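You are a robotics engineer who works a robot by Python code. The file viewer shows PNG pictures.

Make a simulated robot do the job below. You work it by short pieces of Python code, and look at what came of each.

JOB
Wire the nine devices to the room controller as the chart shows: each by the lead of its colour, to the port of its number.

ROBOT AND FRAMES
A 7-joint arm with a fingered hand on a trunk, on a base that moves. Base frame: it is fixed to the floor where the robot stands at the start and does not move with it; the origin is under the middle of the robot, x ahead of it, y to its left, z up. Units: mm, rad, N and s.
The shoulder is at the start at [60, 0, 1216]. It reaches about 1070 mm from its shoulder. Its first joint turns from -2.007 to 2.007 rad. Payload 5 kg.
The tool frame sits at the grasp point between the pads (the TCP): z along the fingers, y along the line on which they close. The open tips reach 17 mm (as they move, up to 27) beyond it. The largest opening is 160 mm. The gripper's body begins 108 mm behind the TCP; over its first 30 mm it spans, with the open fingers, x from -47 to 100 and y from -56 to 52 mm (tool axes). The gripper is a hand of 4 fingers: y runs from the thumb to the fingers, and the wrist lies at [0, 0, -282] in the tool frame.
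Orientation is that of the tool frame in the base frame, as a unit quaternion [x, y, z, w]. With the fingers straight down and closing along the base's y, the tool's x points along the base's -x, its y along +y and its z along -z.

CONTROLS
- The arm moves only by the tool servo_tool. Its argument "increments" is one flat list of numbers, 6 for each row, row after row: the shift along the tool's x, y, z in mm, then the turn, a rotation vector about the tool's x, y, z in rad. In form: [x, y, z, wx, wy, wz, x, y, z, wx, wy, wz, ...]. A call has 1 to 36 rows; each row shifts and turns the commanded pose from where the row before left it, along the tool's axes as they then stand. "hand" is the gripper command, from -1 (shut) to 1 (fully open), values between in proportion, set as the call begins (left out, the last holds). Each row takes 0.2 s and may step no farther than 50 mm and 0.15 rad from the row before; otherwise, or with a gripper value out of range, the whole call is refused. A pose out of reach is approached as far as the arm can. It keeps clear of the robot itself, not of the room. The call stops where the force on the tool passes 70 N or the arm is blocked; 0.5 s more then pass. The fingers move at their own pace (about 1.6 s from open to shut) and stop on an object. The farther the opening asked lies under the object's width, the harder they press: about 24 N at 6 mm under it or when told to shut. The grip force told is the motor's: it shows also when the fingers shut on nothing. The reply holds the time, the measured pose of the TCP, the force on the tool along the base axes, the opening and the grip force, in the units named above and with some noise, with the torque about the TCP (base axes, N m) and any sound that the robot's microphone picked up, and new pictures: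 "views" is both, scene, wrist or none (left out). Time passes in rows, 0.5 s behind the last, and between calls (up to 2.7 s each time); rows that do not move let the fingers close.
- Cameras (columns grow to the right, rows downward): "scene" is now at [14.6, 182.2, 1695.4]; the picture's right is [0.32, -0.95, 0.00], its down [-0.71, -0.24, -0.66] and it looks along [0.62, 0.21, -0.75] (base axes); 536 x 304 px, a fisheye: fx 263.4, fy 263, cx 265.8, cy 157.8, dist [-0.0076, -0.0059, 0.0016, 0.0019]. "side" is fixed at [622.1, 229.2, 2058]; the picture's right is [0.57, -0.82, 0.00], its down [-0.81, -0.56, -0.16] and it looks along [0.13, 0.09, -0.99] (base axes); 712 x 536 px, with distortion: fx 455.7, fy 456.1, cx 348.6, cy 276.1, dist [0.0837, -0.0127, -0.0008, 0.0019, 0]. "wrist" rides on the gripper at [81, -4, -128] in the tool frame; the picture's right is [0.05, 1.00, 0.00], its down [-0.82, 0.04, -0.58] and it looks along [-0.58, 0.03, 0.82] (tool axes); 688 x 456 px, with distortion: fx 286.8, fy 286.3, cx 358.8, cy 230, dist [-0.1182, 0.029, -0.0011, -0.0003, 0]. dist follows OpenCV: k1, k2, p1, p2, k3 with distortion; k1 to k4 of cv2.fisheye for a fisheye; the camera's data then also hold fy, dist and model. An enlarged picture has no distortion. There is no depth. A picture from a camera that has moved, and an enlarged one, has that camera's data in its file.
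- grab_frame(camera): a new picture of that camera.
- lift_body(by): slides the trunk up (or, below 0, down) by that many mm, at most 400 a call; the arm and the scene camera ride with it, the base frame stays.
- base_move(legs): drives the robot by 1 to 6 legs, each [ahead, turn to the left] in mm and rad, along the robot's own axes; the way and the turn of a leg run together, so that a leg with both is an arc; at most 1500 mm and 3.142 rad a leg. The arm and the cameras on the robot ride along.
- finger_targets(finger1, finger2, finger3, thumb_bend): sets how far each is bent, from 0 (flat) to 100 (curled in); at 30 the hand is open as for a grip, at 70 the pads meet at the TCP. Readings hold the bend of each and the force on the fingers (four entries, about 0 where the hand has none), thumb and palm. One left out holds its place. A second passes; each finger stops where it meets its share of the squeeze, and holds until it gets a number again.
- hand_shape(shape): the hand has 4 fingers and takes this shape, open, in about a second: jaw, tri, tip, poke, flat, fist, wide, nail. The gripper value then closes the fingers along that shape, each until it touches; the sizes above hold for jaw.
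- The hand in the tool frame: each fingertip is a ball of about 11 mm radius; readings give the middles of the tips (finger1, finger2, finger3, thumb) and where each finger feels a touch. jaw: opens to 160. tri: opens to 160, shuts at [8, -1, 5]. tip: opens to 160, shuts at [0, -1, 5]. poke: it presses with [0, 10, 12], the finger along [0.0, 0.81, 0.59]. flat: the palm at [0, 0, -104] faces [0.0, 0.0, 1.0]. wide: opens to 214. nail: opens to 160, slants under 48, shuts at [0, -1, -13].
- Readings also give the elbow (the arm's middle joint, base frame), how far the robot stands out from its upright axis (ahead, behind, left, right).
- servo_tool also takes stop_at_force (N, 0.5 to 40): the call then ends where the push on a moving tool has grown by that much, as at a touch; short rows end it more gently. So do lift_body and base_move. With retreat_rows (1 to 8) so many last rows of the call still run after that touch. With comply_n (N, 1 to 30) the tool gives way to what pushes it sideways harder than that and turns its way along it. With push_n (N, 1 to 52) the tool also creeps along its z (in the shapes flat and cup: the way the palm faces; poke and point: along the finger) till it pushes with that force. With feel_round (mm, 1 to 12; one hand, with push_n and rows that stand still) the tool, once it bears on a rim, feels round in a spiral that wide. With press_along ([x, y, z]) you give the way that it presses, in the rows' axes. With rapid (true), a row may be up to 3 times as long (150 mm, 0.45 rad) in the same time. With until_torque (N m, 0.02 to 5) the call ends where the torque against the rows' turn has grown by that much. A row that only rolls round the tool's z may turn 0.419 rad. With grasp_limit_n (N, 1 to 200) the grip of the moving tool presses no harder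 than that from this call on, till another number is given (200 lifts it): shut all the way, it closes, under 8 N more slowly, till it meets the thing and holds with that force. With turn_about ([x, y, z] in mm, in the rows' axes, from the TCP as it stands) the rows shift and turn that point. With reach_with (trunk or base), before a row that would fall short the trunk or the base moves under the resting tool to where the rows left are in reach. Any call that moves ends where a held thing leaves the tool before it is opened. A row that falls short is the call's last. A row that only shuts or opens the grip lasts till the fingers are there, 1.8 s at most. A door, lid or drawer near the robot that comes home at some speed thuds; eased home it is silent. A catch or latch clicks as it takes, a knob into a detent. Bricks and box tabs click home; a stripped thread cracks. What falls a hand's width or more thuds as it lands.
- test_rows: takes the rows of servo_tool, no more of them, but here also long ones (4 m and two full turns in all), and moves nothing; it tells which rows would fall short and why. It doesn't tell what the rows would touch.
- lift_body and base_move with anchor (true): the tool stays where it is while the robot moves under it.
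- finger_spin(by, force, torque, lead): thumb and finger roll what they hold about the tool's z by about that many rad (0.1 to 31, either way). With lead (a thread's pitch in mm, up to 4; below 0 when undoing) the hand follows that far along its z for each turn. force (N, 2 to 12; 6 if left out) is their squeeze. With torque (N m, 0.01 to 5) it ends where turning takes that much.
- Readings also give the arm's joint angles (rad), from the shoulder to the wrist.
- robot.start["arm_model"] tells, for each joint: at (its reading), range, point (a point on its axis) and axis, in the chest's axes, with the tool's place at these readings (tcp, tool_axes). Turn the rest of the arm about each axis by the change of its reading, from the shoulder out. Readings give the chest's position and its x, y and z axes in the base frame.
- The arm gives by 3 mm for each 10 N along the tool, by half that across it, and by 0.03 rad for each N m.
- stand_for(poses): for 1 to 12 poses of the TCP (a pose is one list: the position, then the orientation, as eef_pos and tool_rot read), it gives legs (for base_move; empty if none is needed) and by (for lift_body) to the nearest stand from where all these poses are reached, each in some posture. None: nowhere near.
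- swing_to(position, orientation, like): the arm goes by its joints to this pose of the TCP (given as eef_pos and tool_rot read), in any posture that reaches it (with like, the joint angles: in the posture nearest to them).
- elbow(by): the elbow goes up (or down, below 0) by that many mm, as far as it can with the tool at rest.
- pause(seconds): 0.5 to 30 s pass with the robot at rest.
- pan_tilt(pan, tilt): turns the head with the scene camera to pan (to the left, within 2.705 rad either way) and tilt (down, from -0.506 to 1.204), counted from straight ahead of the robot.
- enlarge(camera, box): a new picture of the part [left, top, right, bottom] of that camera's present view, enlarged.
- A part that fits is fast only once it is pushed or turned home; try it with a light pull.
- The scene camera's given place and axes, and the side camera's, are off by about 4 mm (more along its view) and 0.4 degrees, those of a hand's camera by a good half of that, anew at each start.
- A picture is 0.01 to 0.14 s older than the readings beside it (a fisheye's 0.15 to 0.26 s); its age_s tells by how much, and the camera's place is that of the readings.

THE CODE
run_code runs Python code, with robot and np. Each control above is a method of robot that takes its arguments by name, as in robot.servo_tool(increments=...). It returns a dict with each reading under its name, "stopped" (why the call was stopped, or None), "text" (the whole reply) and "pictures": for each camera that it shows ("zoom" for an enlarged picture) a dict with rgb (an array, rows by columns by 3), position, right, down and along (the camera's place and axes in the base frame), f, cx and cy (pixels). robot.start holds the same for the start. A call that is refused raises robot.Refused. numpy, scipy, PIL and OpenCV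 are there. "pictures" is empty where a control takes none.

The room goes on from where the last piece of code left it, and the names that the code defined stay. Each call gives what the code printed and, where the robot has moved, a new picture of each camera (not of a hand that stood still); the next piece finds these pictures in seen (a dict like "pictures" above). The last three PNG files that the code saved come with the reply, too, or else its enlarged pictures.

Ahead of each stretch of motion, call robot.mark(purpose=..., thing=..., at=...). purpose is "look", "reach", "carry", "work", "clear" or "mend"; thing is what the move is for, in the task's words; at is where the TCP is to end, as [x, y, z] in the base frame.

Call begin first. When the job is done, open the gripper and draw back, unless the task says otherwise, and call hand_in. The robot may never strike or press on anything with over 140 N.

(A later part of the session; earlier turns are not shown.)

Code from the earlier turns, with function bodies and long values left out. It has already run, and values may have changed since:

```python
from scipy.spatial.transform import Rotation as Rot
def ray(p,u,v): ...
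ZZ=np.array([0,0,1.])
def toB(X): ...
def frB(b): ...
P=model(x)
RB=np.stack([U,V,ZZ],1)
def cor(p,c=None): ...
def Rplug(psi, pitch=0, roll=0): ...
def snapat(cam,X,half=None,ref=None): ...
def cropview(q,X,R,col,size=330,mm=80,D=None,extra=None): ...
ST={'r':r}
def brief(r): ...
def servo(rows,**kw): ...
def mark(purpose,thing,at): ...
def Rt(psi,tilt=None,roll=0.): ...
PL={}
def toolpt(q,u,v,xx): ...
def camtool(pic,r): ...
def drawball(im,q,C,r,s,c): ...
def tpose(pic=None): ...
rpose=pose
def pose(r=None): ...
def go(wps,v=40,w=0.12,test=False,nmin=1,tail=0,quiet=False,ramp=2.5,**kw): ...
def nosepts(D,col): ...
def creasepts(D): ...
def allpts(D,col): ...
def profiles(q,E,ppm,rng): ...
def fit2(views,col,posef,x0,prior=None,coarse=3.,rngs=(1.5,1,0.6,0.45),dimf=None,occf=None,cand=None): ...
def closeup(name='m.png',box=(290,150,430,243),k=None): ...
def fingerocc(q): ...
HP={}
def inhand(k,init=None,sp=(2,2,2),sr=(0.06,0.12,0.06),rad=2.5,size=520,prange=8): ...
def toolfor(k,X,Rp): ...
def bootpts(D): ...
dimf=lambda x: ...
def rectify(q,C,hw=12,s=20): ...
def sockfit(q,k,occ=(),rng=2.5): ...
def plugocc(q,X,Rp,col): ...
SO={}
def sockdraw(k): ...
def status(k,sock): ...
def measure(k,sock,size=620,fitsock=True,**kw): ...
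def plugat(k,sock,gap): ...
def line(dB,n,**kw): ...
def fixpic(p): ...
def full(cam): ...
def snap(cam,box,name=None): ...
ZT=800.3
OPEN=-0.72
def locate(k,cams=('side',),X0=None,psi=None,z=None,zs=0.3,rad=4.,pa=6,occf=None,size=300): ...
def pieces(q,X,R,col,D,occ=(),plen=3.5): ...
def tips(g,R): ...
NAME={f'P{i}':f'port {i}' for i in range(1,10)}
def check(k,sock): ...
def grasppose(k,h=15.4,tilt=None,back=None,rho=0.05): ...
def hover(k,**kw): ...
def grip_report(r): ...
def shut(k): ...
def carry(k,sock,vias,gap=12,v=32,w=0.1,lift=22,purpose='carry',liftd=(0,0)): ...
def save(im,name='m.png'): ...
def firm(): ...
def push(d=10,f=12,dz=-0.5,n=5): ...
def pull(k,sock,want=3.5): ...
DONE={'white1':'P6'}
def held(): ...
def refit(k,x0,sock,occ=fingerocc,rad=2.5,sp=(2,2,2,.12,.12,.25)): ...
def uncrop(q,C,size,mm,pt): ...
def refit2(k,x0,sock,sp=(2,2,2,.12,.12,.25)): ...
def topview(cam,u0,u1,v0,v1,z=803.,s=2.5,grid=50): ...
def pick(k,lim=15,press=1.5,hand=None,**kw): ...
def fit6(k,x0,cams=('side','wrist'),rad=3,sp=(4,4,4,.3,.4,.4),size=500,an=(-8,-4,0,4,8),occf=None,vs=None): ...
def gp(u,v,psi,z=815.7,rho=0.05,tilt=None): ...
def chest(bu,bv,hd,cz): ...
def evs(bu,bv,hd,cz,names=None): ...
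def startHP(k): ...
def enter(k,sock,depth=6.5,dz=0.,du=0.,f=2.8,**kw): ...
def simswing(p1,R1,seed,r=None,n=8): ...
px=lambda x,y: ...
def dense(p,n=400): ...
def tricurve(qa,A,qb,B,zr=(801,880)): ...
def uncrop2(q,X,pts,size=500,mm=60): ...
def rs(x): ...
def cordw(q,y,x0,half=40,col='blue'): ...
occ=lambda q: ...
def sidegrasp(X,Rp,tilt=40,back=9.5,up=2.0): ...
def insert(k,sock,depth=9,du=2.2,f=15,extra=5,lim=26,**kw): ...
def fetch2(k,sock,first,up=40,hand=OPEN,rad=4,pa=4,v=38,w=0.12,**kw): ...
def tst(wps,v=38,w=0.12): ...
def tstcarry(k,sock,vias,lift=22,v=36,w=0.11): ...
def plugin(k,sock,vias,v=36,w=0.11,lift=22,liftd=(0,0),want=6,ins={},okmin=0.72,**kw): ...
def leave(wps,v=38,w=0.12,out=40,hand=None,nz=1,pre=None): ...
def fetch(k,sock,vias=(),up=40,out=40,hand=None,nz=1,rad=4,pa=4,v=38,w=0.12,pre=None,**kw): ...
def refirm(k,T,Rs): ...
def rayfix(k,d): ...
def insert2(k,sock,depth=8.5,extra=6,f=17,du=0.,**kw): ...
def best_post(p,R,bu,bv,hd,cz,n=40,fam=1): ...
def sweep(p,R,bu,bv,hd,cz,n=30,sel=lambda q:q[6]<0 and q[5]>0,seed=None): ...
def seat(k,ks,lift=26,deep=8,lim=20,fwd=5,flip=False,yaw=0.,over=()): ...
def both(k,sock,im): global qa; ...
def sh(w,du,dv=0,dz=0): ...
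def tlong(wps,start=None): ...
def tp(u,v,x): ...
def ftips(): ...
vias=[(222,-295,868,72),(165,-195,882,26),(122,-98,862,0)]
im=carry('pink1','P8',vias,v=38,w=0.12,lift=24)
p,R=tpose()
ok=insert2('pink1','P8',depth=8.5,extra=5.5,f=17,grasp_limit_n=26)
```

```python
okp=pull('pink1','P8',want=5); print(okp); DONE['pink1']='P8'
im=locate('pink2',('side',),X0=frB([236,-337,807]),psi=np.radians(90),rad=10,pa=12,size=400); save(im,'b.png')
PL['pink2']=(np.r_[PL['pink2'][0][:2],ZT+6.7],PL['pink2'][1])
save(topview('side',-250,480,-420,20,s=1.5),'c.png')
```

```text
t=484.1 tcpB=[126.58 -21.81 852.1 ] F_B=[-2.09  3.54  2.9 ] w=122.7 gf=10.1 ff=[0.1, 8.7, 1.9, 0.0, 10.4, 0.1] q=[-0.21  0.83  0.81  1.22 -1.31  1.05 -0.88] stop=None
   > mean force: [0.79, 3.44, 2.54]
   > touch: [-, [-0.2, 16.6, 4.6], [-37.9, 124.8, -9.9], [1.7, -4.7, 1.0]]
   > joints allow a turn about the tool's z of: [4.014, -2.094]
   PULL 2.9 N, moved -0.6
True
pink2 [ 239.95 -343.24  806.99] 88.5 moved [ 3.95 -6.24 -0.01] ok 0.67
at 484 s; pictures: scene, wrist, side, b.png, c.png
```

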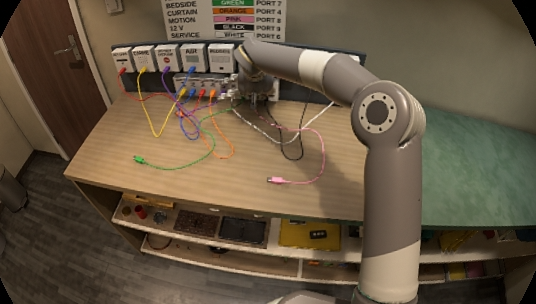

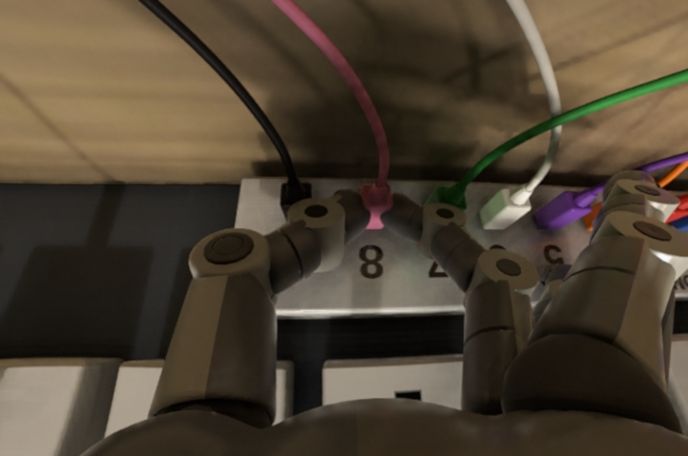

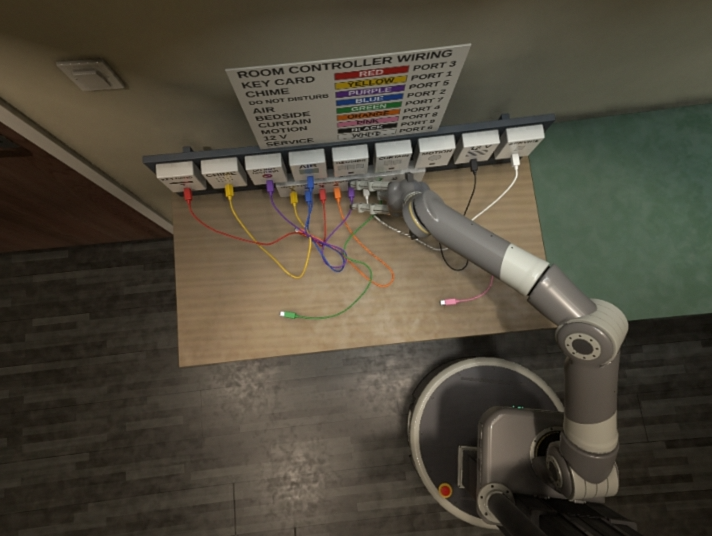

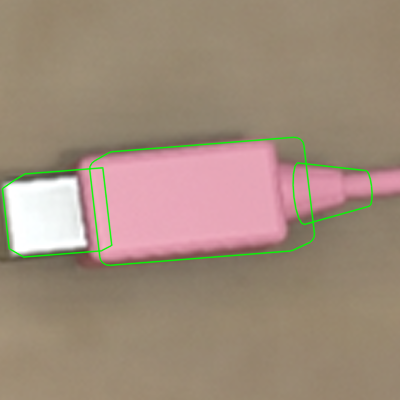

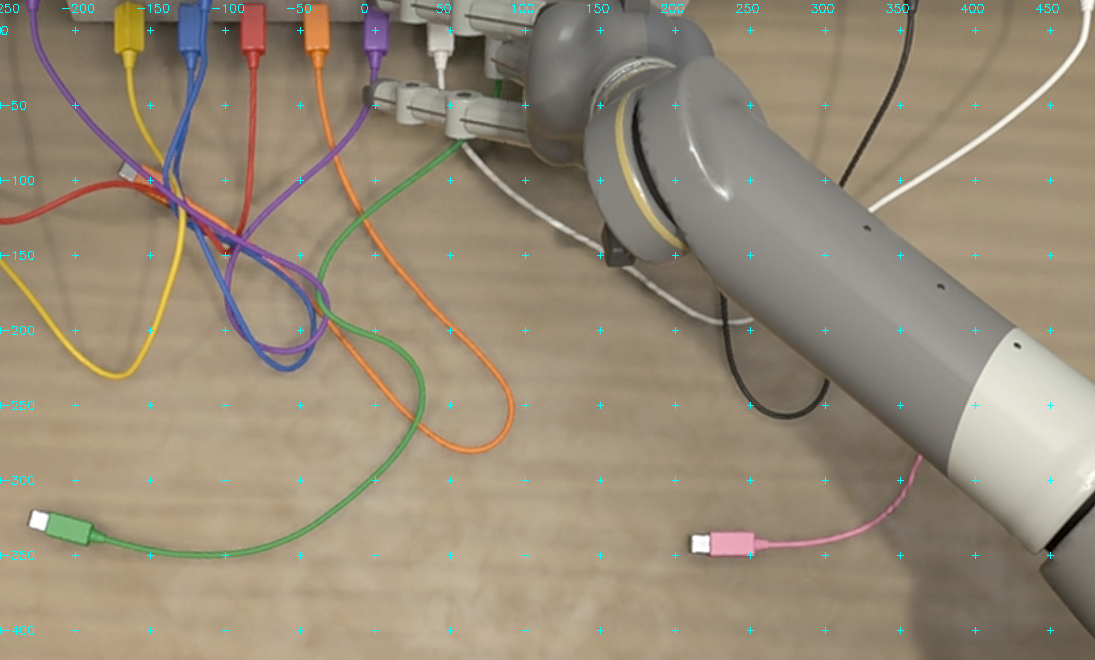

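```python
im=locate('pink2',('side',),X0=frB([236.5,-343.3,807]),psi=np.radians(88.5),rad=2,pa=4,size=400); save(im,'b.png')
PL['pink2']=(np.r_[PL['pink2'][0][:2],ZT+6.7],PL['pink2'][1])
vs=[gp(150,-160,22,z=915),gp(225,-290,70,z=905)]
print(fetch('pink2','D7',vias=vs,up=34,hand=OPEN,pre=(-6,0,1),rho=0.075,back=11.5))
print(ST['r']['fingertips'])
```

```text
pink2 [ 235.77 -343.23  806.99] 90.3 moved [-0.73  0.07 -0.01] ok 0.92
{'f1': array([ 288.41, -467.02,  812.4 ]), 'f3': array([ 238.98, -469.81,  846.29]), 'cam': array([ 393.46, -338.86,  852.25])}
t=488.3 tcpB=[ 262.31 -347.22  844.6 ] F_B=[ 0.24 -0.34  0.3 ] w=21.9 gf=0.0 ff=[0.0, 0.0, 0.0, 0.0, 0.1, 0.0] q=[ 0.94  1.07  1.74  2.12 -0.98  1.13 -2.63] stop=None
   > joints allow a turn about the tool's z of: [6.283, -0.524]
   err [-0.15 -3.21  0.81]
pink2 [ 233.53 -344.11  807.56] 89.9 moved [-2.24 -0.88  0.56] ok 0.8
True
[[30.6, 125.4, -15.6], [-0.2, 22.1, 6.2], [-30.0, 122.9, -13.3], [-0.8, -23.1, 4.1]]
at 488 s; pictures: scene, wrist, side, b.png, m.png
```

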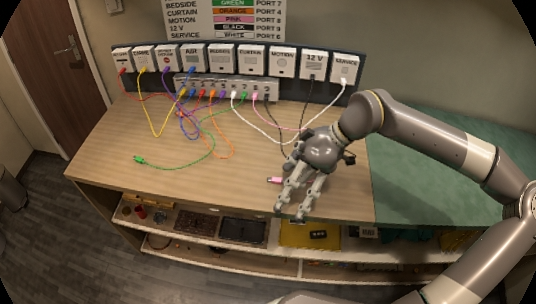

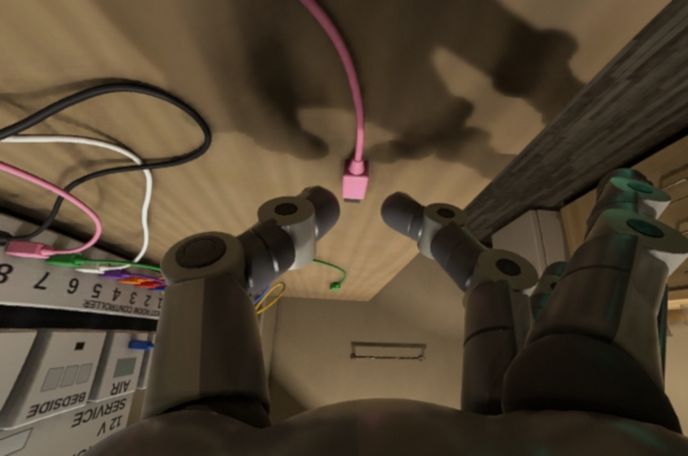

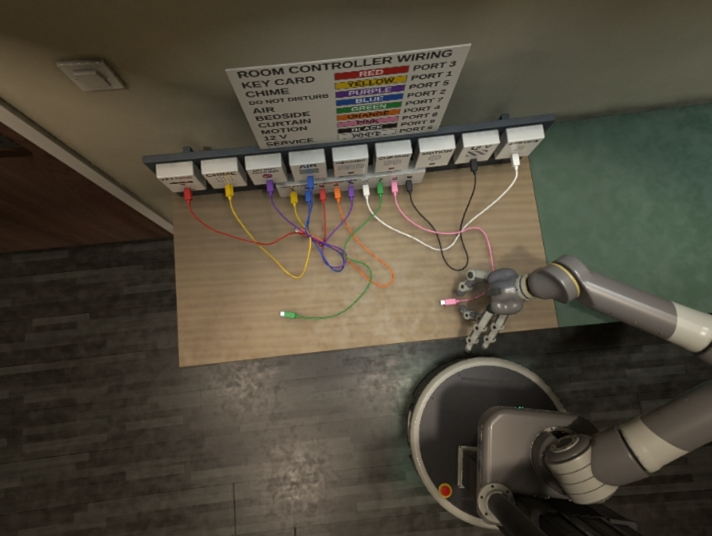

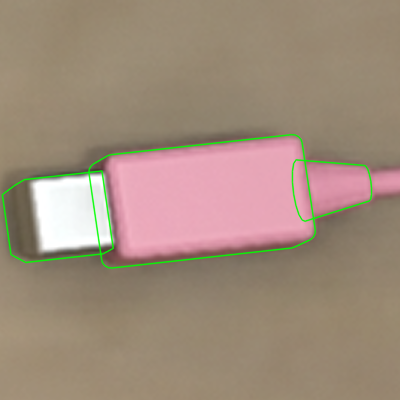

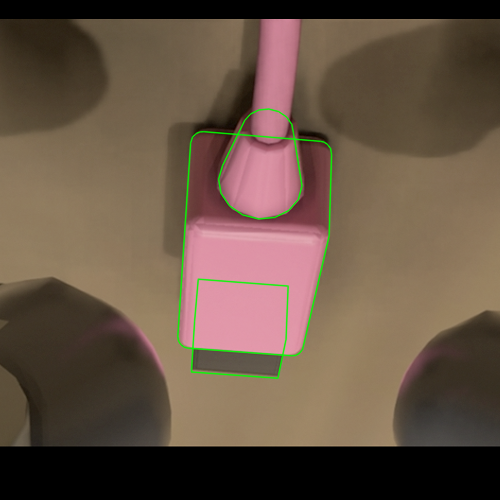

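```python
im=topview('side',60,400,-300,-60,z=802.3,s=3.2,grid=20); save(im,'a.png')
s=snap('wrist',[0,60,300,260]); save(np.clip(255*(s['rgb']/255.)**0.7,0,255).astype(np.uint8),'b.png')
s=snap('scene',[215,80,335,180]); save(np.clip(255*(s['rgb']/255.)**0.8,0,255).astype(np.uint8),'c.png')
```

```text
at 488 s; pictures: a.png, b.png, c.png
```

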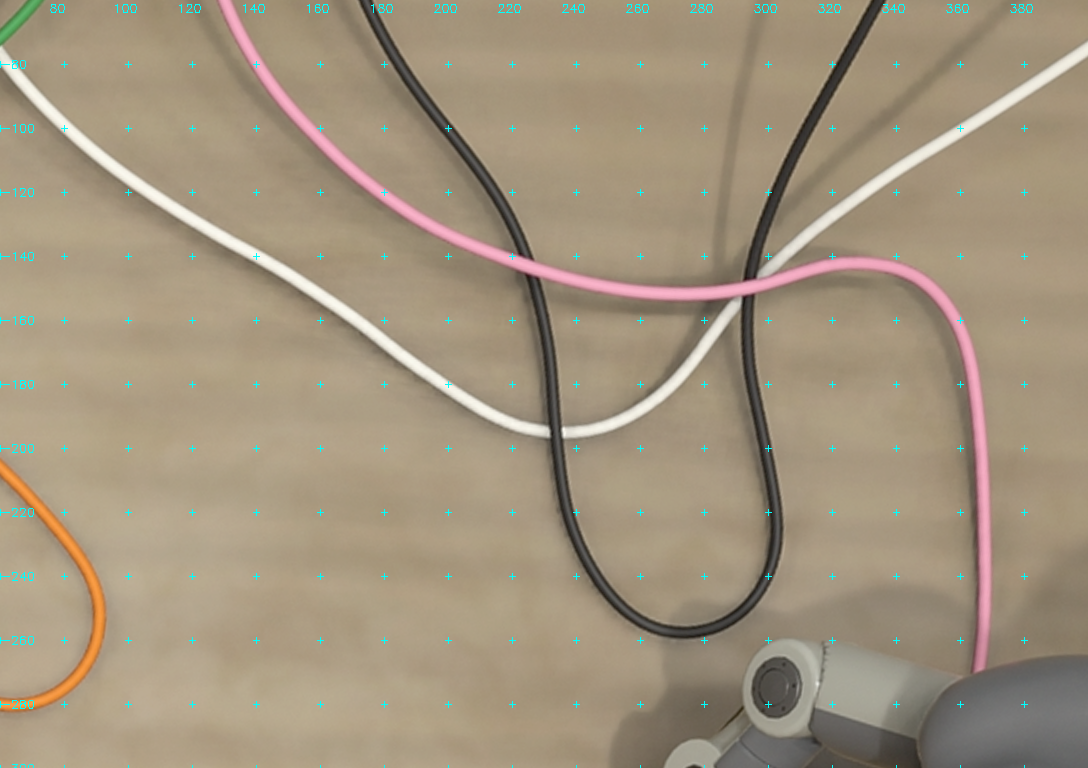

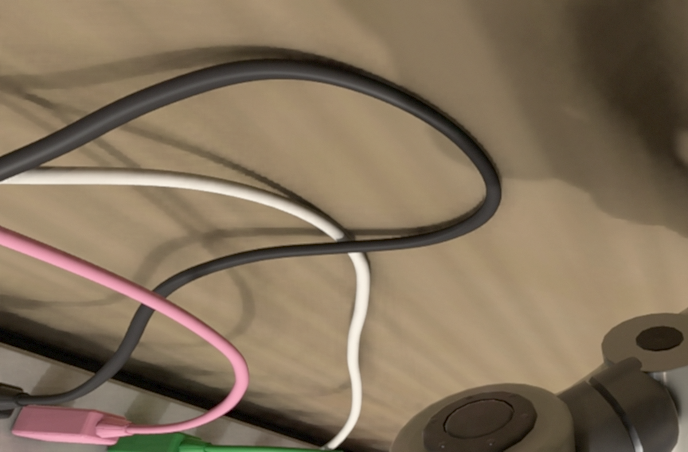

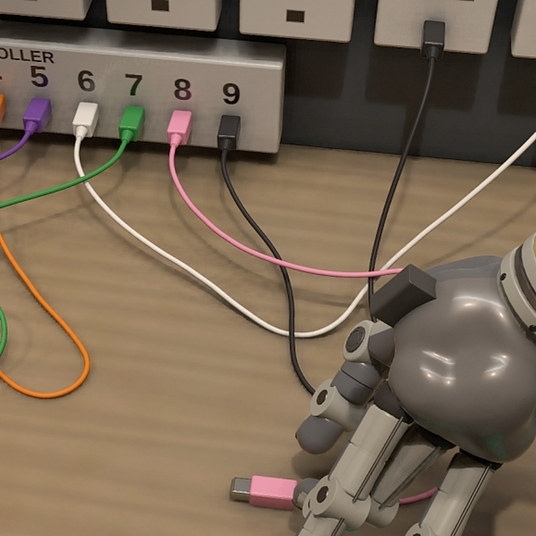

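```python
def seat2(k,uv,psi,hs=4.0,lift=30,deep=5.5,lim=20,f=12):
    p,R=tpose(); X=p+R@HP[k][0]; X[2]=ZT+6.7; HP[k]=(R.T@(X-p),HP[k][1])
    Rs=Rplug(np.radians(psi)); T=frB([uv[0],uv[1],ZT+hs+6.7])
    a,Ra=toolfor(k,T,Rs); Rm=Rot.from_rotvec(0.5*Rot.from_matrix(Ra@R.T).as_rotvec()).as_matrix()@R
    mark('carry',f'{k[:-1]} lead, seat the plug in the grip',a-[0,0,deep])
    r=go([(p+[0,0,lift*0.8]+(a-p)*[0.08,0.08,0],R),((p+a)*[.5,.5,0]+[0,0,p[2]+lift+6],Rm),(a+[0,0,20]+(p-a)*[0.05,0.05,0],Ra),(a+[0,0,5],Ra)],v=24,w=0.1,test=True,tail=1,grasp_limit_n=lim)
    if r is None or r['stopped'] or not held(): return False
    p,R=tpose(); d=RB.T@(a-p); r=line([d[0],d[1],d[2]-deep-0.6],5,stop_at_force=f); grip_report(r)
    f=r['finger forces']
    if min(f[1],f[4])<0.6: return False
    refirm(k,T-[0,0,0.5],Rs); return True
im=pick('pink2',lim=13,press=2.5,hand=OPEN,rho=0.075,back=11.5); save(im,'a.png')
if im is not None and held():
    print(seat2('pink2',(183.0,-169.0),54.5))
```

```text
t=490.6 tcpB=[ 248.99 -345.32  819.4 ] F_B=[-0.66 -0.75  4.7 ] w=23.4 gf=0.1 ff=[0.0, 2.4, 0.0, 0.0, 2.9, 0.1] q=[ 0.9   1.09  1.68  2.15 -1.01  1.04 -2.57] stop=None
   > touch: [-, [6.9, 18.5, 17.1], -, [7.9, -25.6, 18.1]]
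   > joints allow a turn about the tool's z of: [6.283, -0.524]
   err [-0.37  0.35  1.99] [ 3.45  6.58 -4.3 ] rows 9 eef-cam [ 0.46 -0.55  0.27]
t=491.6 tcpB=[ 250.06 -343.33  819.6 ] F_B=[0.66 0.75 4.8 ] w=131.1 gf=6.3 ff=[0.0, 3.6, 0.0, 0.1, 8.3, 0.1] q=[ 0.9   1.08  1.68  2.15 -1.01  1.04 -2.57] stop=None
   > mean force: [0.92, 0.85, 4.73]
   > touch: [-, [-0.5, 9.9, 5.6], -, [6.0, -13.8, 12.9]]
[[30.6, 125.4, -15.6], [-0.2, 18.0, 4.7], [-30.0, 122.9, -13.3], [-0.3, -17.0, 2.6]] [2.0, 67.0, 2.0, 67.0]
   contact below ball centres [0.4, 12.1]
pink2 in hand [-5.81  1.07 17.96] d [-0.14  2.58  0.35] [0.09 0.25 0.12] ok 0.62 sd [0.85 0.11 0.35] [0.66 0.21 0.3 ] | B [ 234.71 -344.42  807.97] yaw,pitch,roll [90.03 -0.25  0.09]
t=494.2 tcpB=[ 194.91 -177.5   826.1 ] F_B=[-0.33  0.69  0.6 ] w=129.5 gf=4.7 ff=[0.0, 5.0, 0.0, 0.0, 4.8, 0.1] q=[ 0.54  0.84  1.37  1.87 -1.07  0.72 -1.8 ] stop=None
   > touch: [-, [-0.4, 11.3, 4.9], -, [0.9, -4.9, 4.6]]
   > joints allow a turn about the tool's z of: [6.109, -1.222]
   err [-1.14 -0.56 -2.53] [-7.03 -3.87  0.19] rows 12 eef-cam [ 0.12 -0.2   0.24]
t=495.4 tcpB=[ 196.53 -176.4   818.6 ] F_B=[-1.24 -0.51  4.6 ] w=129.2 gf=6.3 ff=[0.1, 5.6, 0.1, 0.0, 8.4, 0.1] q=[ 0.53  0.84  1.35  1.88 -1.07  0.7  -1.8 ] stop=None
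   > touch: [-, [0.3, 10.9, 5.2], -, [3.1, -9.9, 10.3]]
   > joints allow a turn about the tool's z of: [6.109, -1.222]
   contact below ball centres [-0.1, 8.8]
t=496.3 tcpB=[ 198.39 -176.69  818.5 ] F_B=[0.65 0.9  3.6 ] w=127.9 gf=12.3 ff=[0.1, 13.6, 0.1, 0.1, 11.9, 0.0] q=[ 0.54  0.84  1.35  1.88 -1.07  0.7  -1.8 ] stop=None
   > mean force: [0.46, 0.48, 4.09]
   > touch: [-, [1.3, 15.4, 8.0], -, [-0.3, -2.2, 4.9]]
   contact below ball centres [2.6, 2.2]
[[30.4, 126.1, -17.1], [-0.1, 22.6, 5.5], [-30.0, 122.9, -13.3], [-0.2, -12.3, 2.5]]
pink2 in hand [-7.63  3.34 17.45] d [-0.57 -2.68 -1.93] [-2.14  7.54  3.99] ok 0.72 sd [1.83 0.24 0.71] [0.63 0.51 0.32] | B [ 182.99 -170.18  808.47] yaw,pitch,roll [58.37 -7.61 -1.89]
True
at 496 s; pictures: scene, wrist, side, a.png, m.png
```

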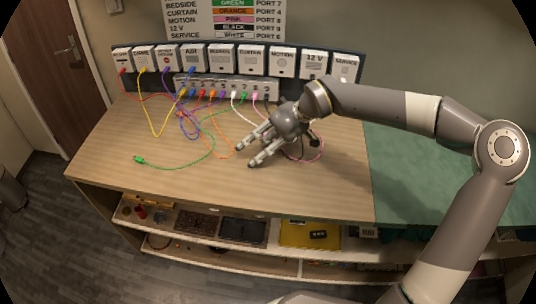

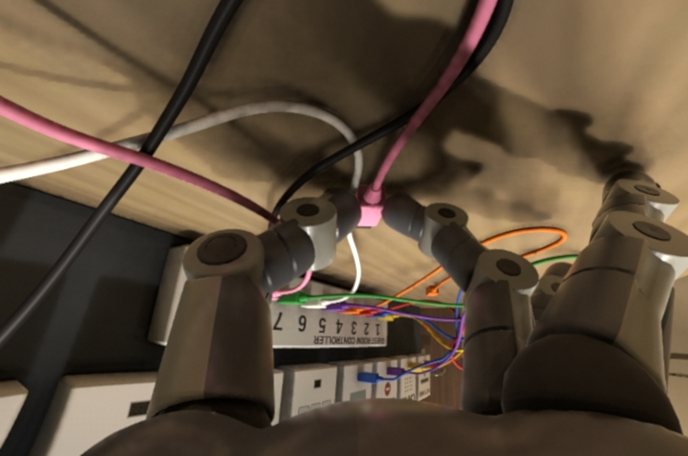

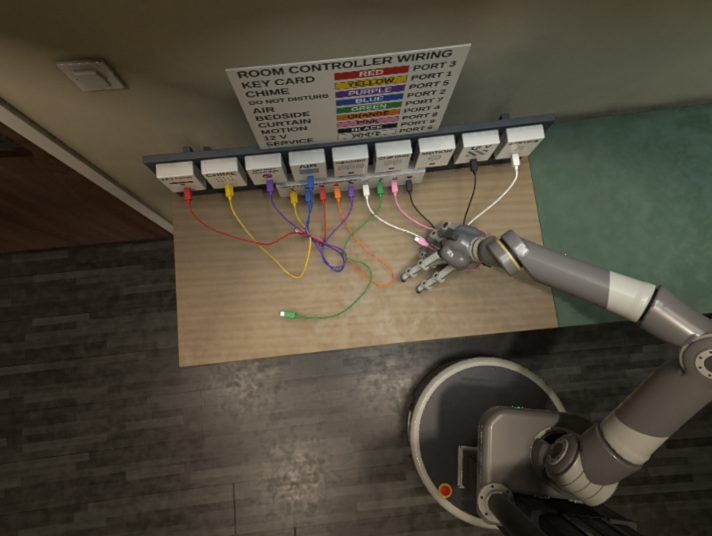

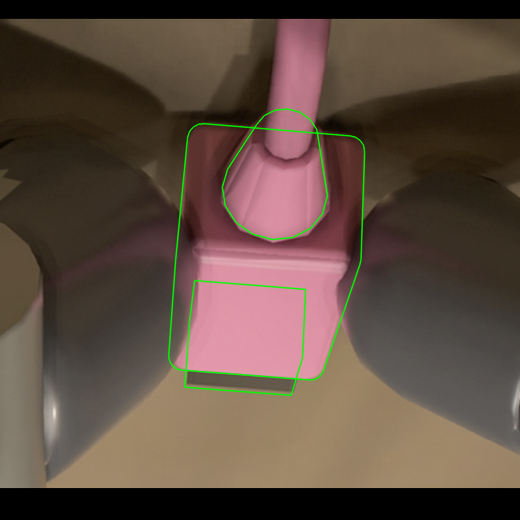

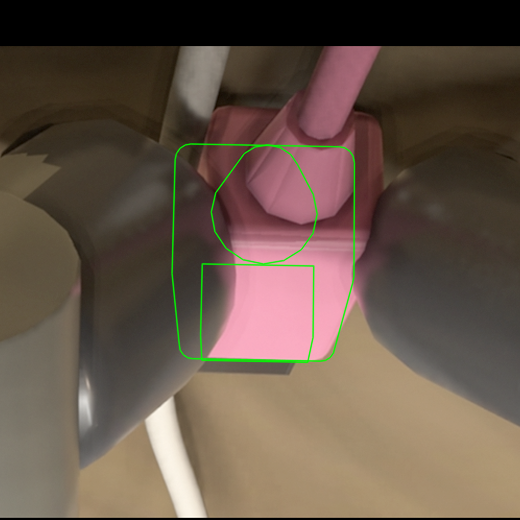

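```python
mark('carry','pink lead to MOTION',toolfor('pink2',plugat('pink2','D7',-14),Rplug(0))[0])
r=servo([np.zeros(6)],grasp_limit_n=14); print(r['finger forces'])
if max(r['finger forces'])>8:
    r=robot.finger_targets(finger2=76,thumb_bend=75); ST['r']=r
brief(r); grip_report(r); print(r['fingertips'])
p,R=tpose(); ft=np.array(r['fingertips'])
X=frB([182.5,-171,807.3]); h=R.T@(X-p); h[1]=(ft[1,1]+ft[3,1])/2+0.6; HP['pink2']=(h,R.T@Rplug(np.radians(54)))
save(inhand('pink2',rad=3,sp=(1.5,2,1),sr=(0.04,0.02,0.08),prange=0),'a.png')
vias=[(192,-168,880,40),(205,-140,935,10),(208,-90,948,0)]
print(tstcarry('pink2','D7',vias))
```

```text
[0.0, 13.6, 0.0, 0.0, 11.9, 0.1]
t=497.5 tcpB=[ 198.47 -176.76  818.7 ] F_B=[1.58 2.73 5.4 ] w=125.9 gf=10.6 ff=[0.1, 11.2, 0.0, 0.0, 10.0, 0.1] q=[ 0.54  0.84  1.35  1.88 -1.07  0.7  -1.8 ] stop=None
   > mean force: [1.48, 0.97, 4.11]
   > touch: [-, [1.9, 17.2, 7.7], -, [-0.1, 0.2, 4.5]]
   contact below ball centres [1.7, 2.6]
[[30.4, 126.1, -17.1], [0.5, 24.2, 6.4], [-30.0, 122.9, -13.3], [-0.2, -9.9, 1.7]]
pink2 in hand [-6.09  5.72 17.88] d [-1.   -2.07  0.16] [-5.23 -0.27 -3.33] ok 0.7 sd [0.87 0.15 0.39] [0.95 0.29 0.31] | B [ 182.63 -172.75  807.37] yaw,pitch,roll [50.69  0.42 -5.22]
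(15, 'every row is in reach')
at 498 s; pictures: scene, wrist, side, a.png
```

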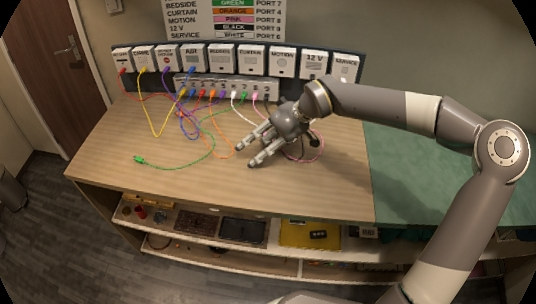

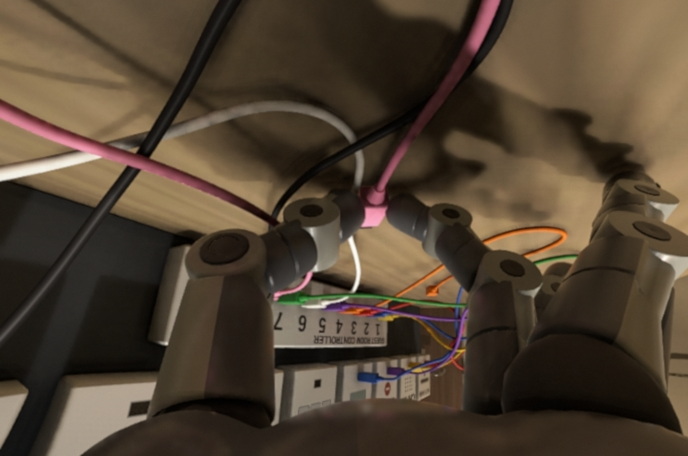

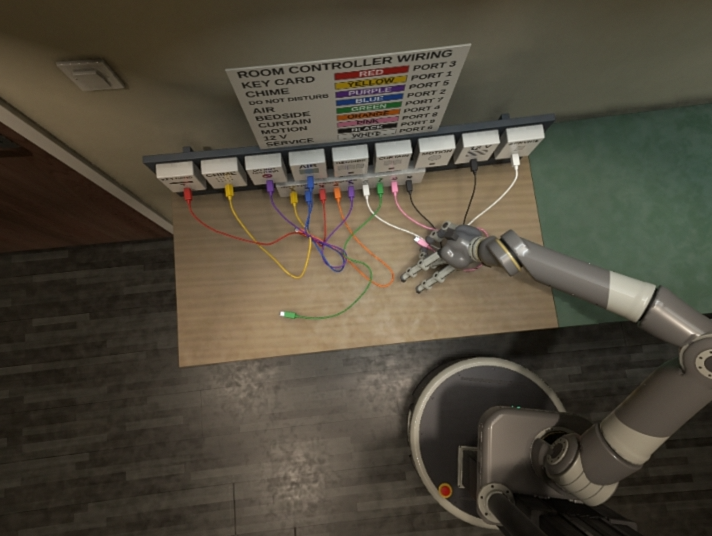

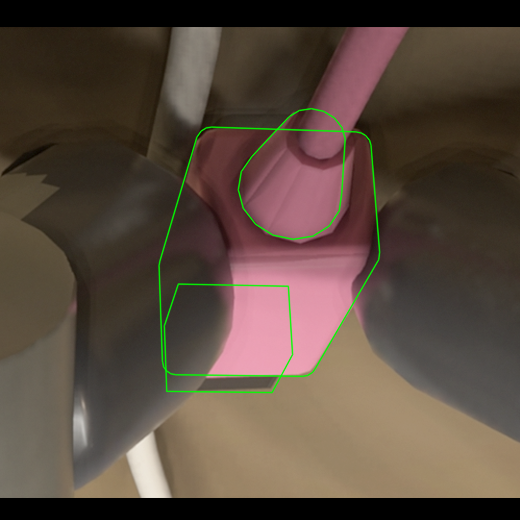

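```python
mark('mend','pink lead, clean new grip on the plug',rpose()[0])
PL['pink2']=(frB([182.6,-172.7,807]),np.radians(52))
g,R=grasppose('pink2',rho=0.08,back=12)
r=robot.finger_targets(finger2=61,thumb_bend=66); ST['r']=r; print(r['fingertips'],r['finger forces'])
r=go([(g+[0,0,7],R)],v=4,w=0.03,ramp=1.0,hand=OPEN,grasp_limit_n=200,tail=2); print(r['fingertips'])
im=locate('pink2',('wrist',),size=500,rad=5,pa=14,zs=1.0,occf=fingerocc); save(im,'a.png')
```

```text
[[30.4, 126.1, -17.1], [0.1, 26.9, 6.1], [-30.0, 122.9, -13.3], [-0.8, -18.4, 2.1]] [0.0, 4.6, 0.0, 0.1, 0.0, 0.0]
t=500.2 tcpB=[ 193.86 -182.82  824.2 ] F_B=[ 0.15 -0.13 -0.6 ] w=23.0 gf=0.0 ff=[0.1, 0.0, 0.0, 0.0, 0.0, 0.0] q=[ 0.53  0.81  1.35  1.9  -1.09  0.68 -1.71] stop=None
   > mean force: [-0.53, -0.41, 0.22]
   > joints allow a turn about the tool's z of: [6.109, -1.396]
   err [-0.14 -0.04 -2.57] [ 5.56  2.27 -3.31] rows 6 eef-cam [ 0.39 -0.21  0.13]
[[29.8, 125.9, -15.8], [-0.1, 21.5, 7.2], [-30.0, 122.9, -13.3], [-0.4, -24.9, 4.1]]
pink2 [ 180.14 -173.06  806.96] 38.2 moved [-2.46 -0.36 -0.04] ok 0.83
at 500 s; pictures: scene, wrist, side, a.png
```

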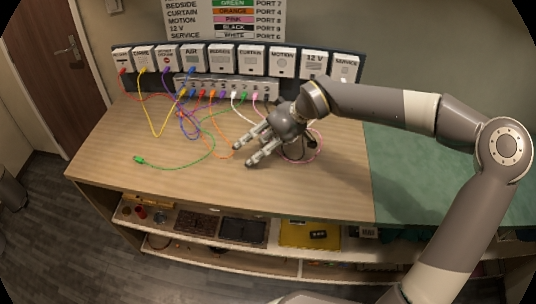

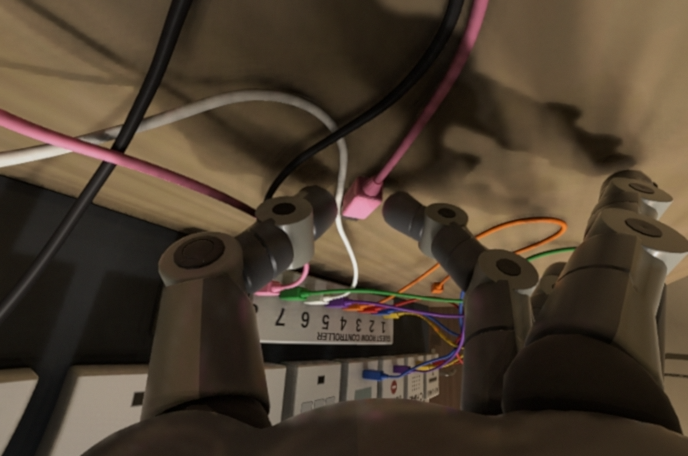

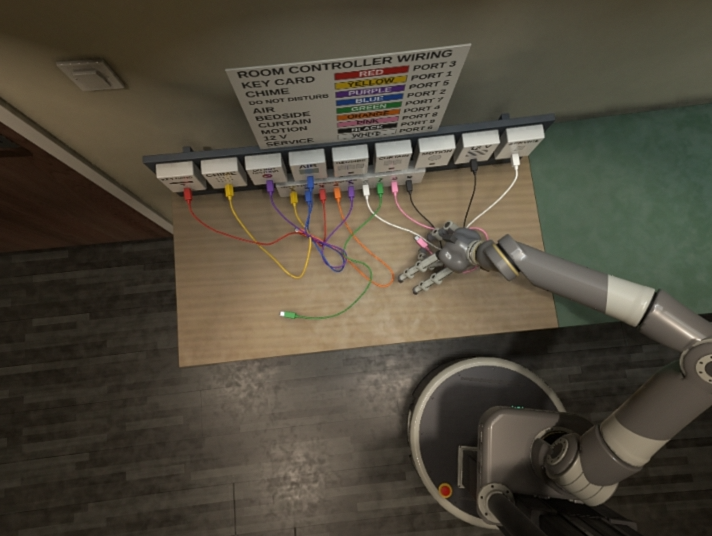

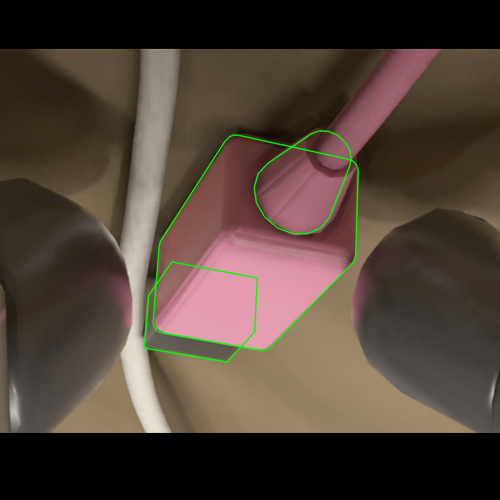

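```python
def insert3(k,sock,depth=9,du=2.0,f=17,extra=5,lim=26,dz=-0.7,pz=-1.6):
    H=HP[k]; off=dz*ZZ
    a=toolfor(k,plugat(k,sock,5)+off*0.3,Rplug(0)); b=toolfor(k,plugat(k,sock,-depth)+off,Rplug(0))
    mark('work',f'{k[:-1]} lead into '+NAME[sock],toolfor(k,plugat(k,sock,-14),Rplug(0))[0])
    r=go([a,b],v=3.5,w=0.02,ramp=1.0,stop_at_force=5,tail=1,grasp_limit_n=lim); grip_report(r)
    p,R=rpose(); X=p+R@H[0]; Rp=R@H[1]; d=RB.T@(X+Rp[:,0]*29-SO.get(sock,P[sock])); print('   tip by arm',d)
    if d[1]<5 or not held() or 'left the tool' in str(r['stopped']): save(check(k,sock)); print('NOT ENTERED'); return False
    r=firm(); ft=np.array(r['fingertips'])
    if not held() or ft[1,1]-ft[3,1]<27.5: print('GRIP SLIPPED',ft); save(check(k,sock)); return False
    p,R=rpose(); d2=RB.T@(p+R@H[0]+(R@H[1])[:,0]*29-SO.get(sock,P[sock]))
    r=line([du,min(11,14-d2[1]+extra),np.clip(pz-d2[2],-3,-0.8)],5,stop_at_force=f); grip_report(r); print(r['fingertips'])
    ok='heard' in r['text']
    if ok: print(pull(k,sock,want=5)); DONE[k]=sock
    save(check(k,sock)); return ok
def plugin3(k,sock,vias,v=40,w=0.12,lift=22,liftd=(0,0),okmin=0.62,**kw):
    im=carry(k,sock,vias,v=v,w=w,lift=lift,liftd=liftd); save(im,'a.png')
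    if im is None or not held(): print('LOST'); return False
    if ST['ok']<okmin or np.any(np.abs(ST['e'])>[8,12,12]) or sock not in SO: print('CHECK',ST['ok'],ST['e']); return False
    return insert3(k,sock,**kw)
PL['pink2']=(np.r_[PL['pink2'][0][:2],ZT+6.7],PL['pink2'][1])
g,R=grasppose('pink2',rho=0.08,back=12.5)
mark('reach','pink lead, plug for MOTION',g)
r=go([(g+[0,0,7],R),(g+[0,0,-2.5],R)],v=4,w=0.05,ramp=1.0,grasp_limit_n=15,tail=1)
if not r['stopped'] and abs(r['contact_force'][2])<10:
    if sum(r['finger forces'])<1.2: r=line([0,0,-1.6],1)
    im=shut('pink2'); save(im,'b.png')
    vias=[(186,-172,880,32),(204,-145,938,8),(208,-90,949,0)]
    if held() and ST['ok']>0.55: print(plugin3('pink2','D7',vias))
```

```text
t=502.3 tcpB=[ 189.24 -185.7   819.2 ] F_B=[-2.65  0.45  5.  ] w=23.1 gf=0.0 ff=[0.1, 4.2, 0.1, 0.0, 0.1, 0.1] q=[ 0.42  0.62  1.21  1.97 -1.13  0.55 -1.27] stop=None
   > touch: [-, [6.0, 20.2, 17.8], -, -]
   > joints allow a turn about the tool's z of: [6.283, -1.745]
   err [0.36 0.13 2.22] [3.34 1.06 2.91] rows 9 eef-cam [ 0.11 -0.16 -0.15]
t=503.4 tcpB=[ 190.36 -186.4   818.9 ] F_B=[2.44 0.53 3.5 ] w=127.7 gf=9.2 ff=[0.1, 9.8, 0.0, 0.1, 8.0, 0.0] q=[ 0.42  0.62  1.21  1.97 -1.14  0.55 -1.27] stop=None
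   > mean force: [0.41, 0.49, 3.39]
   > touch: [-, [1.8, 14.4, 9.4], -, [0.4, -4.7, 5.9]]
[[30.2, 124.9, -14.6], [-0.3, 19.7, 5.9], [-30.0, 122.3, -13.2], [-0.3, -13.4, 3.0]] [1.0, 65.0, 3.0, 68.0]
   contact below ball centres [3.9, 3.0]
pink2 in hand [-6.85  0.65 18.49] d [-0.35  2.15  0.46] [ 0.22 -0.21 -0.07] ok 0.55 sd [0.84 0.32 0.35] [0.74 0.21 1.28] | B [ 179.2  -174.21  807.48] yaw,pitch,roll [38.09  0.21  0.22]
at 503 s; pictures: scene, wrist, side, b.png
```

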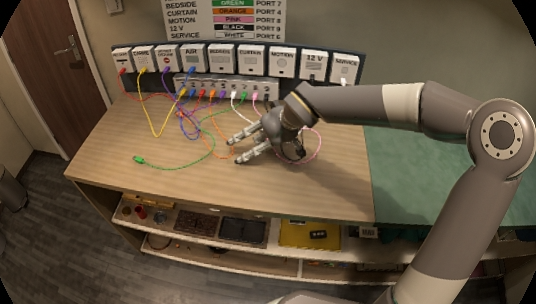

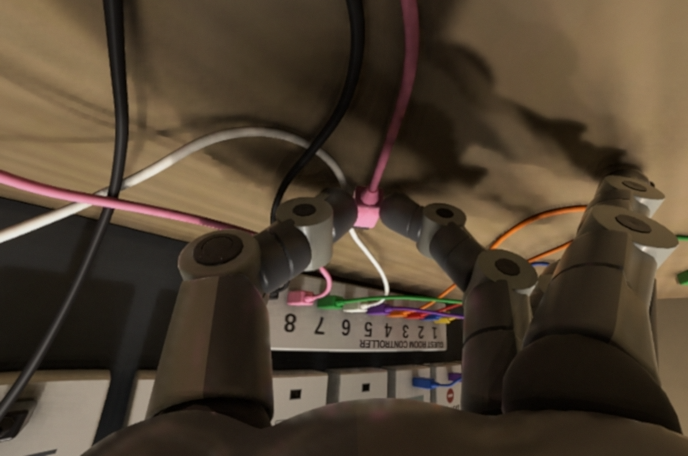

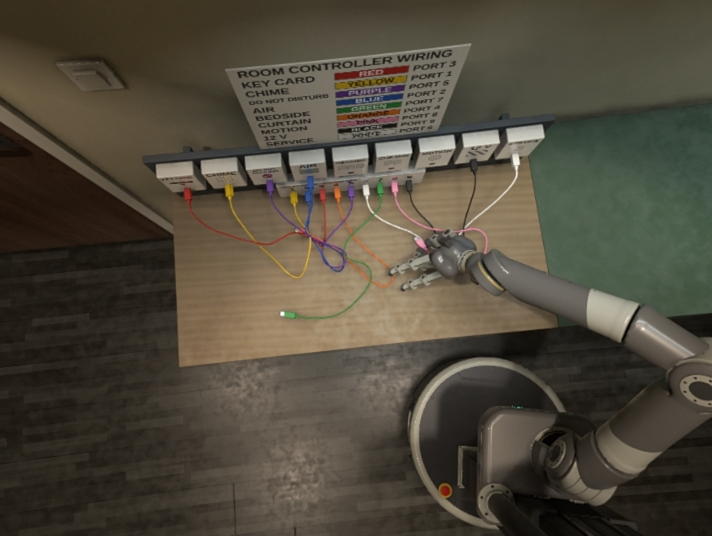

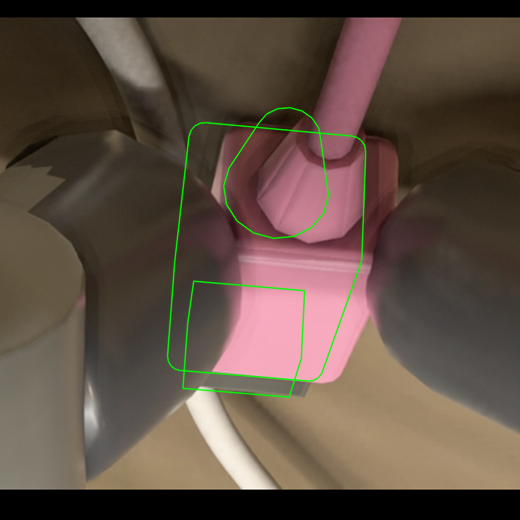

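```python
ft=np.array(ST['r']['fingertips']); h=HP['pink2'][0].copy(); h[1]=(ft[1,1]+ft[3,1])/2+0.8; HP['pink2']=(h,HP['pink2'][1])
save(inhand('pink2',rad=2.5,sp=(1.5,2,1),sr=(0.03,0.02,0.06),prange=0),'b.png')
if ST['ok']>0.6: print(plugin3('pink2','D7',vias,v=44,w=0.13))
```

```text
pink2 in hand [-6.69  3.1  17.95] d [-0.39 -0.85  0.38] [-0.03 -0.05 -2.38] ok 0.64 sd [1.1  0.16 0.46] [0.82 0.26 0.35] | B [ 177.61 -176.13  807.77] yaw,pitch,roll [35.7   0.25  0.19]
t=506.2 tcpB=[211.67 -55.61 951.9 ] F_B=[-0.49  0.96 -0.3 ] w=122.2 gf=0.0 ff=[0.1, 0.0, 0.0, 0.0, 0.1, 0.1] q=[ 0.01  0.63  0.95  1.36 -1.27  1.16 -1.07] stop=stopped in row 11: the held thing left the tool; the commanded pose is now the measured one
   > joints allow a turn about the tool's z of: [4.189, -1.92]
   > heard: thud
   > stopped in row 11: the held thing left the tool; the commanded pose is now the measured one
   err [-0.67  1.09 -3.87] [-14.39  -7.44  -3.06] rows 11 eef-cam [0.33 0.04 0.19]
LOST
False
at 506 s; pictures: scene, wrist, side, b.png
```

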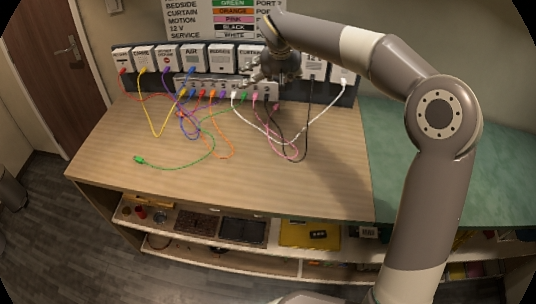

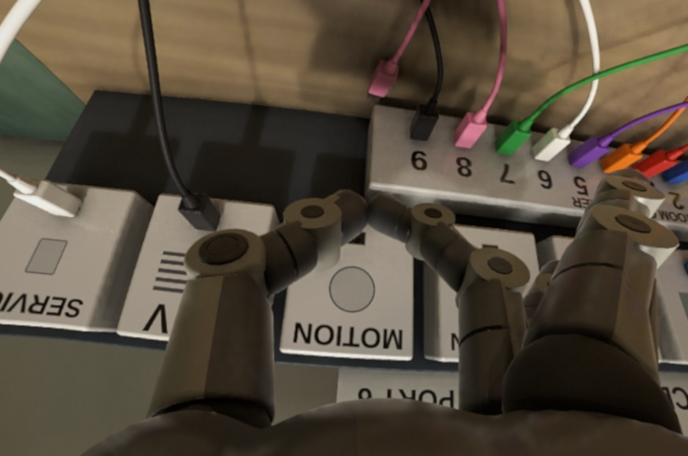

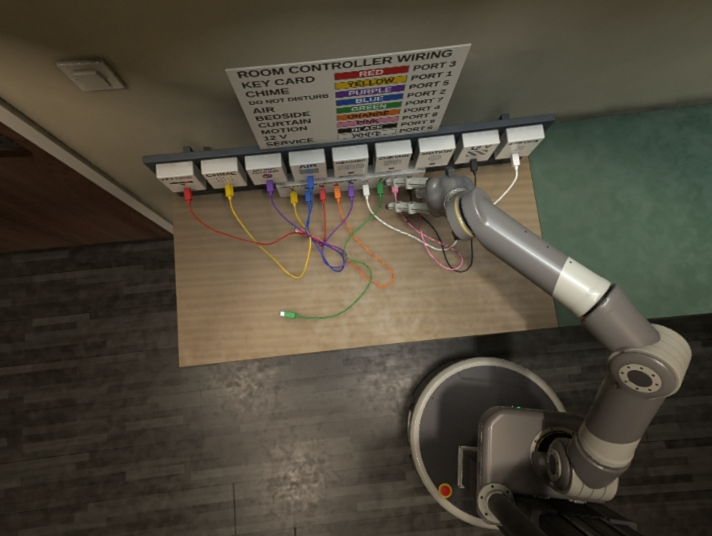

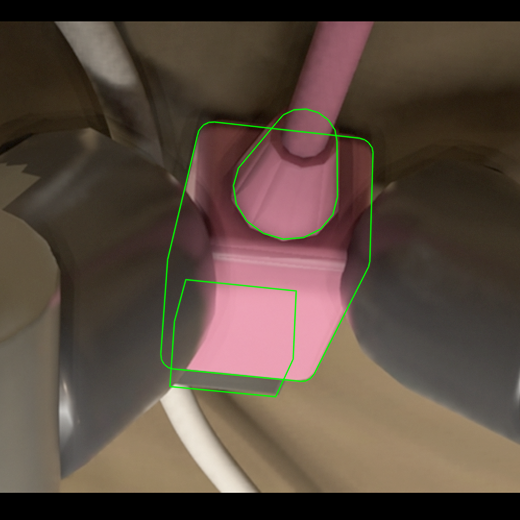

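```python
s=snap('wrist',[310,0,520,140]); qw=cor(s); save(np.clip(255*(s['rgb']/255.)**0.6,0,255).astype(np.uint8),'a.png')
s=snap('scene',[225,75,335,175]); qs=cor(s); save(np.clip(255*(s['rgb']/255.)**0.8,0,255).astype(np.uint8),'b.png')
save(topview('side',40,400,-300,20,s=2.8),'c.png')
c,d=ray(cor(full('wrist')),383,79); X=c+d*(807-c[2])/d[2]; print(toB(X))
```

```text
[196.25 -20.35 807.  ]
at 506 s; pictures: a.png, b.png, c.png
```

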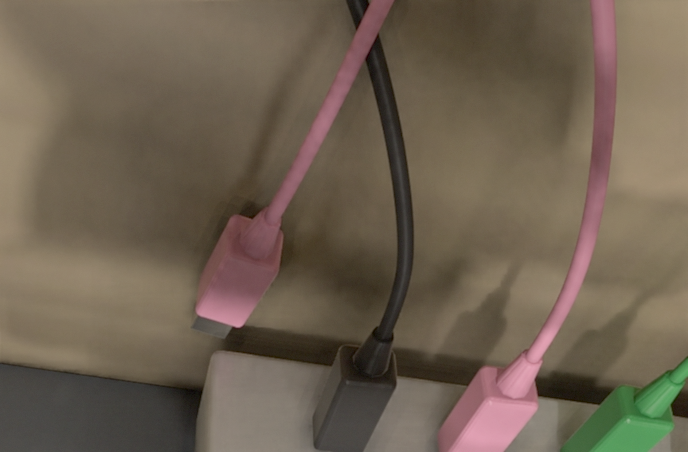

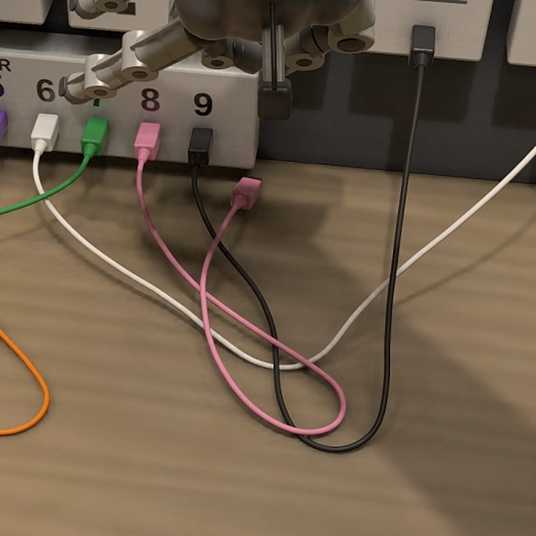

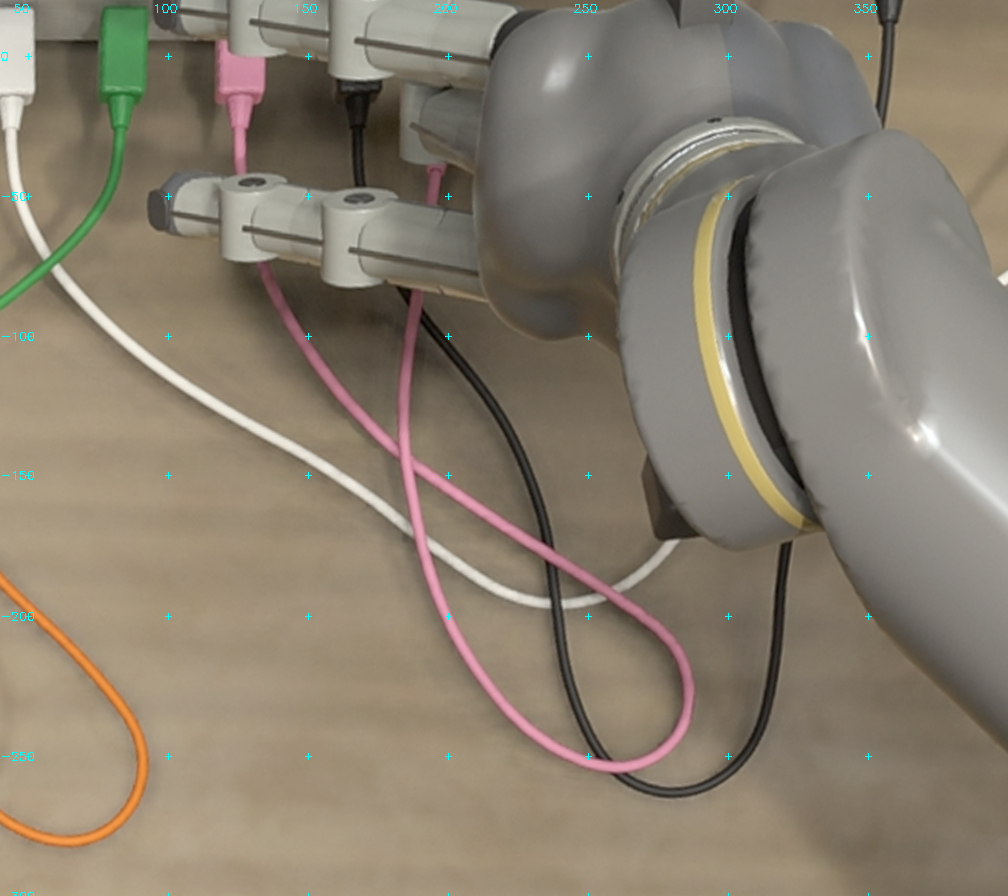

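```python
Xp=frB([197,-21,808])
qw=cor(snapat('wrist',Xp,45)); qs=cor(snapat('scene',Xp,25))
ims=[]
for roll in (0,np.pi/2,0.6,-0.6):
    xx,im=fit6('pink2',np.array([197,-21,809,-0.15,-0.15,roll]),vs=[qw,qs],rad=4,size=300,an=(-14,14)); ims.append(im)
save(np.vstack([np.hstack(ims[:2]),np.hstack(ims[2:])]),'a.png')
save(np.hstack([cropview(q,Xp,None,'pink',size=560,mm=60) for q in (qw,qs)]),'b.png')
```

```text
pink2 [196.9 -22.  809.6] [-10.1 -13.8   0.2] ok 0.83 lowest [-0.4 -0.8]
pink2 [197.8 -24.5 811.2] [-11.3 -17.1  88.8] ok 0.5 lowest [-0.9 -2.6]
pink2 [197.4 -22.4 811.3] [ -4.3 -12.3  32.7] ok 0.47 lowest [-1.1 -0.9]
pink2 [196.9 -21.9 809.5] [-10.3 -13.3  -0.4] ok 0.84 lowest [-0.5 -0.8]
at 506 s; pictures: a.png, b.png
```

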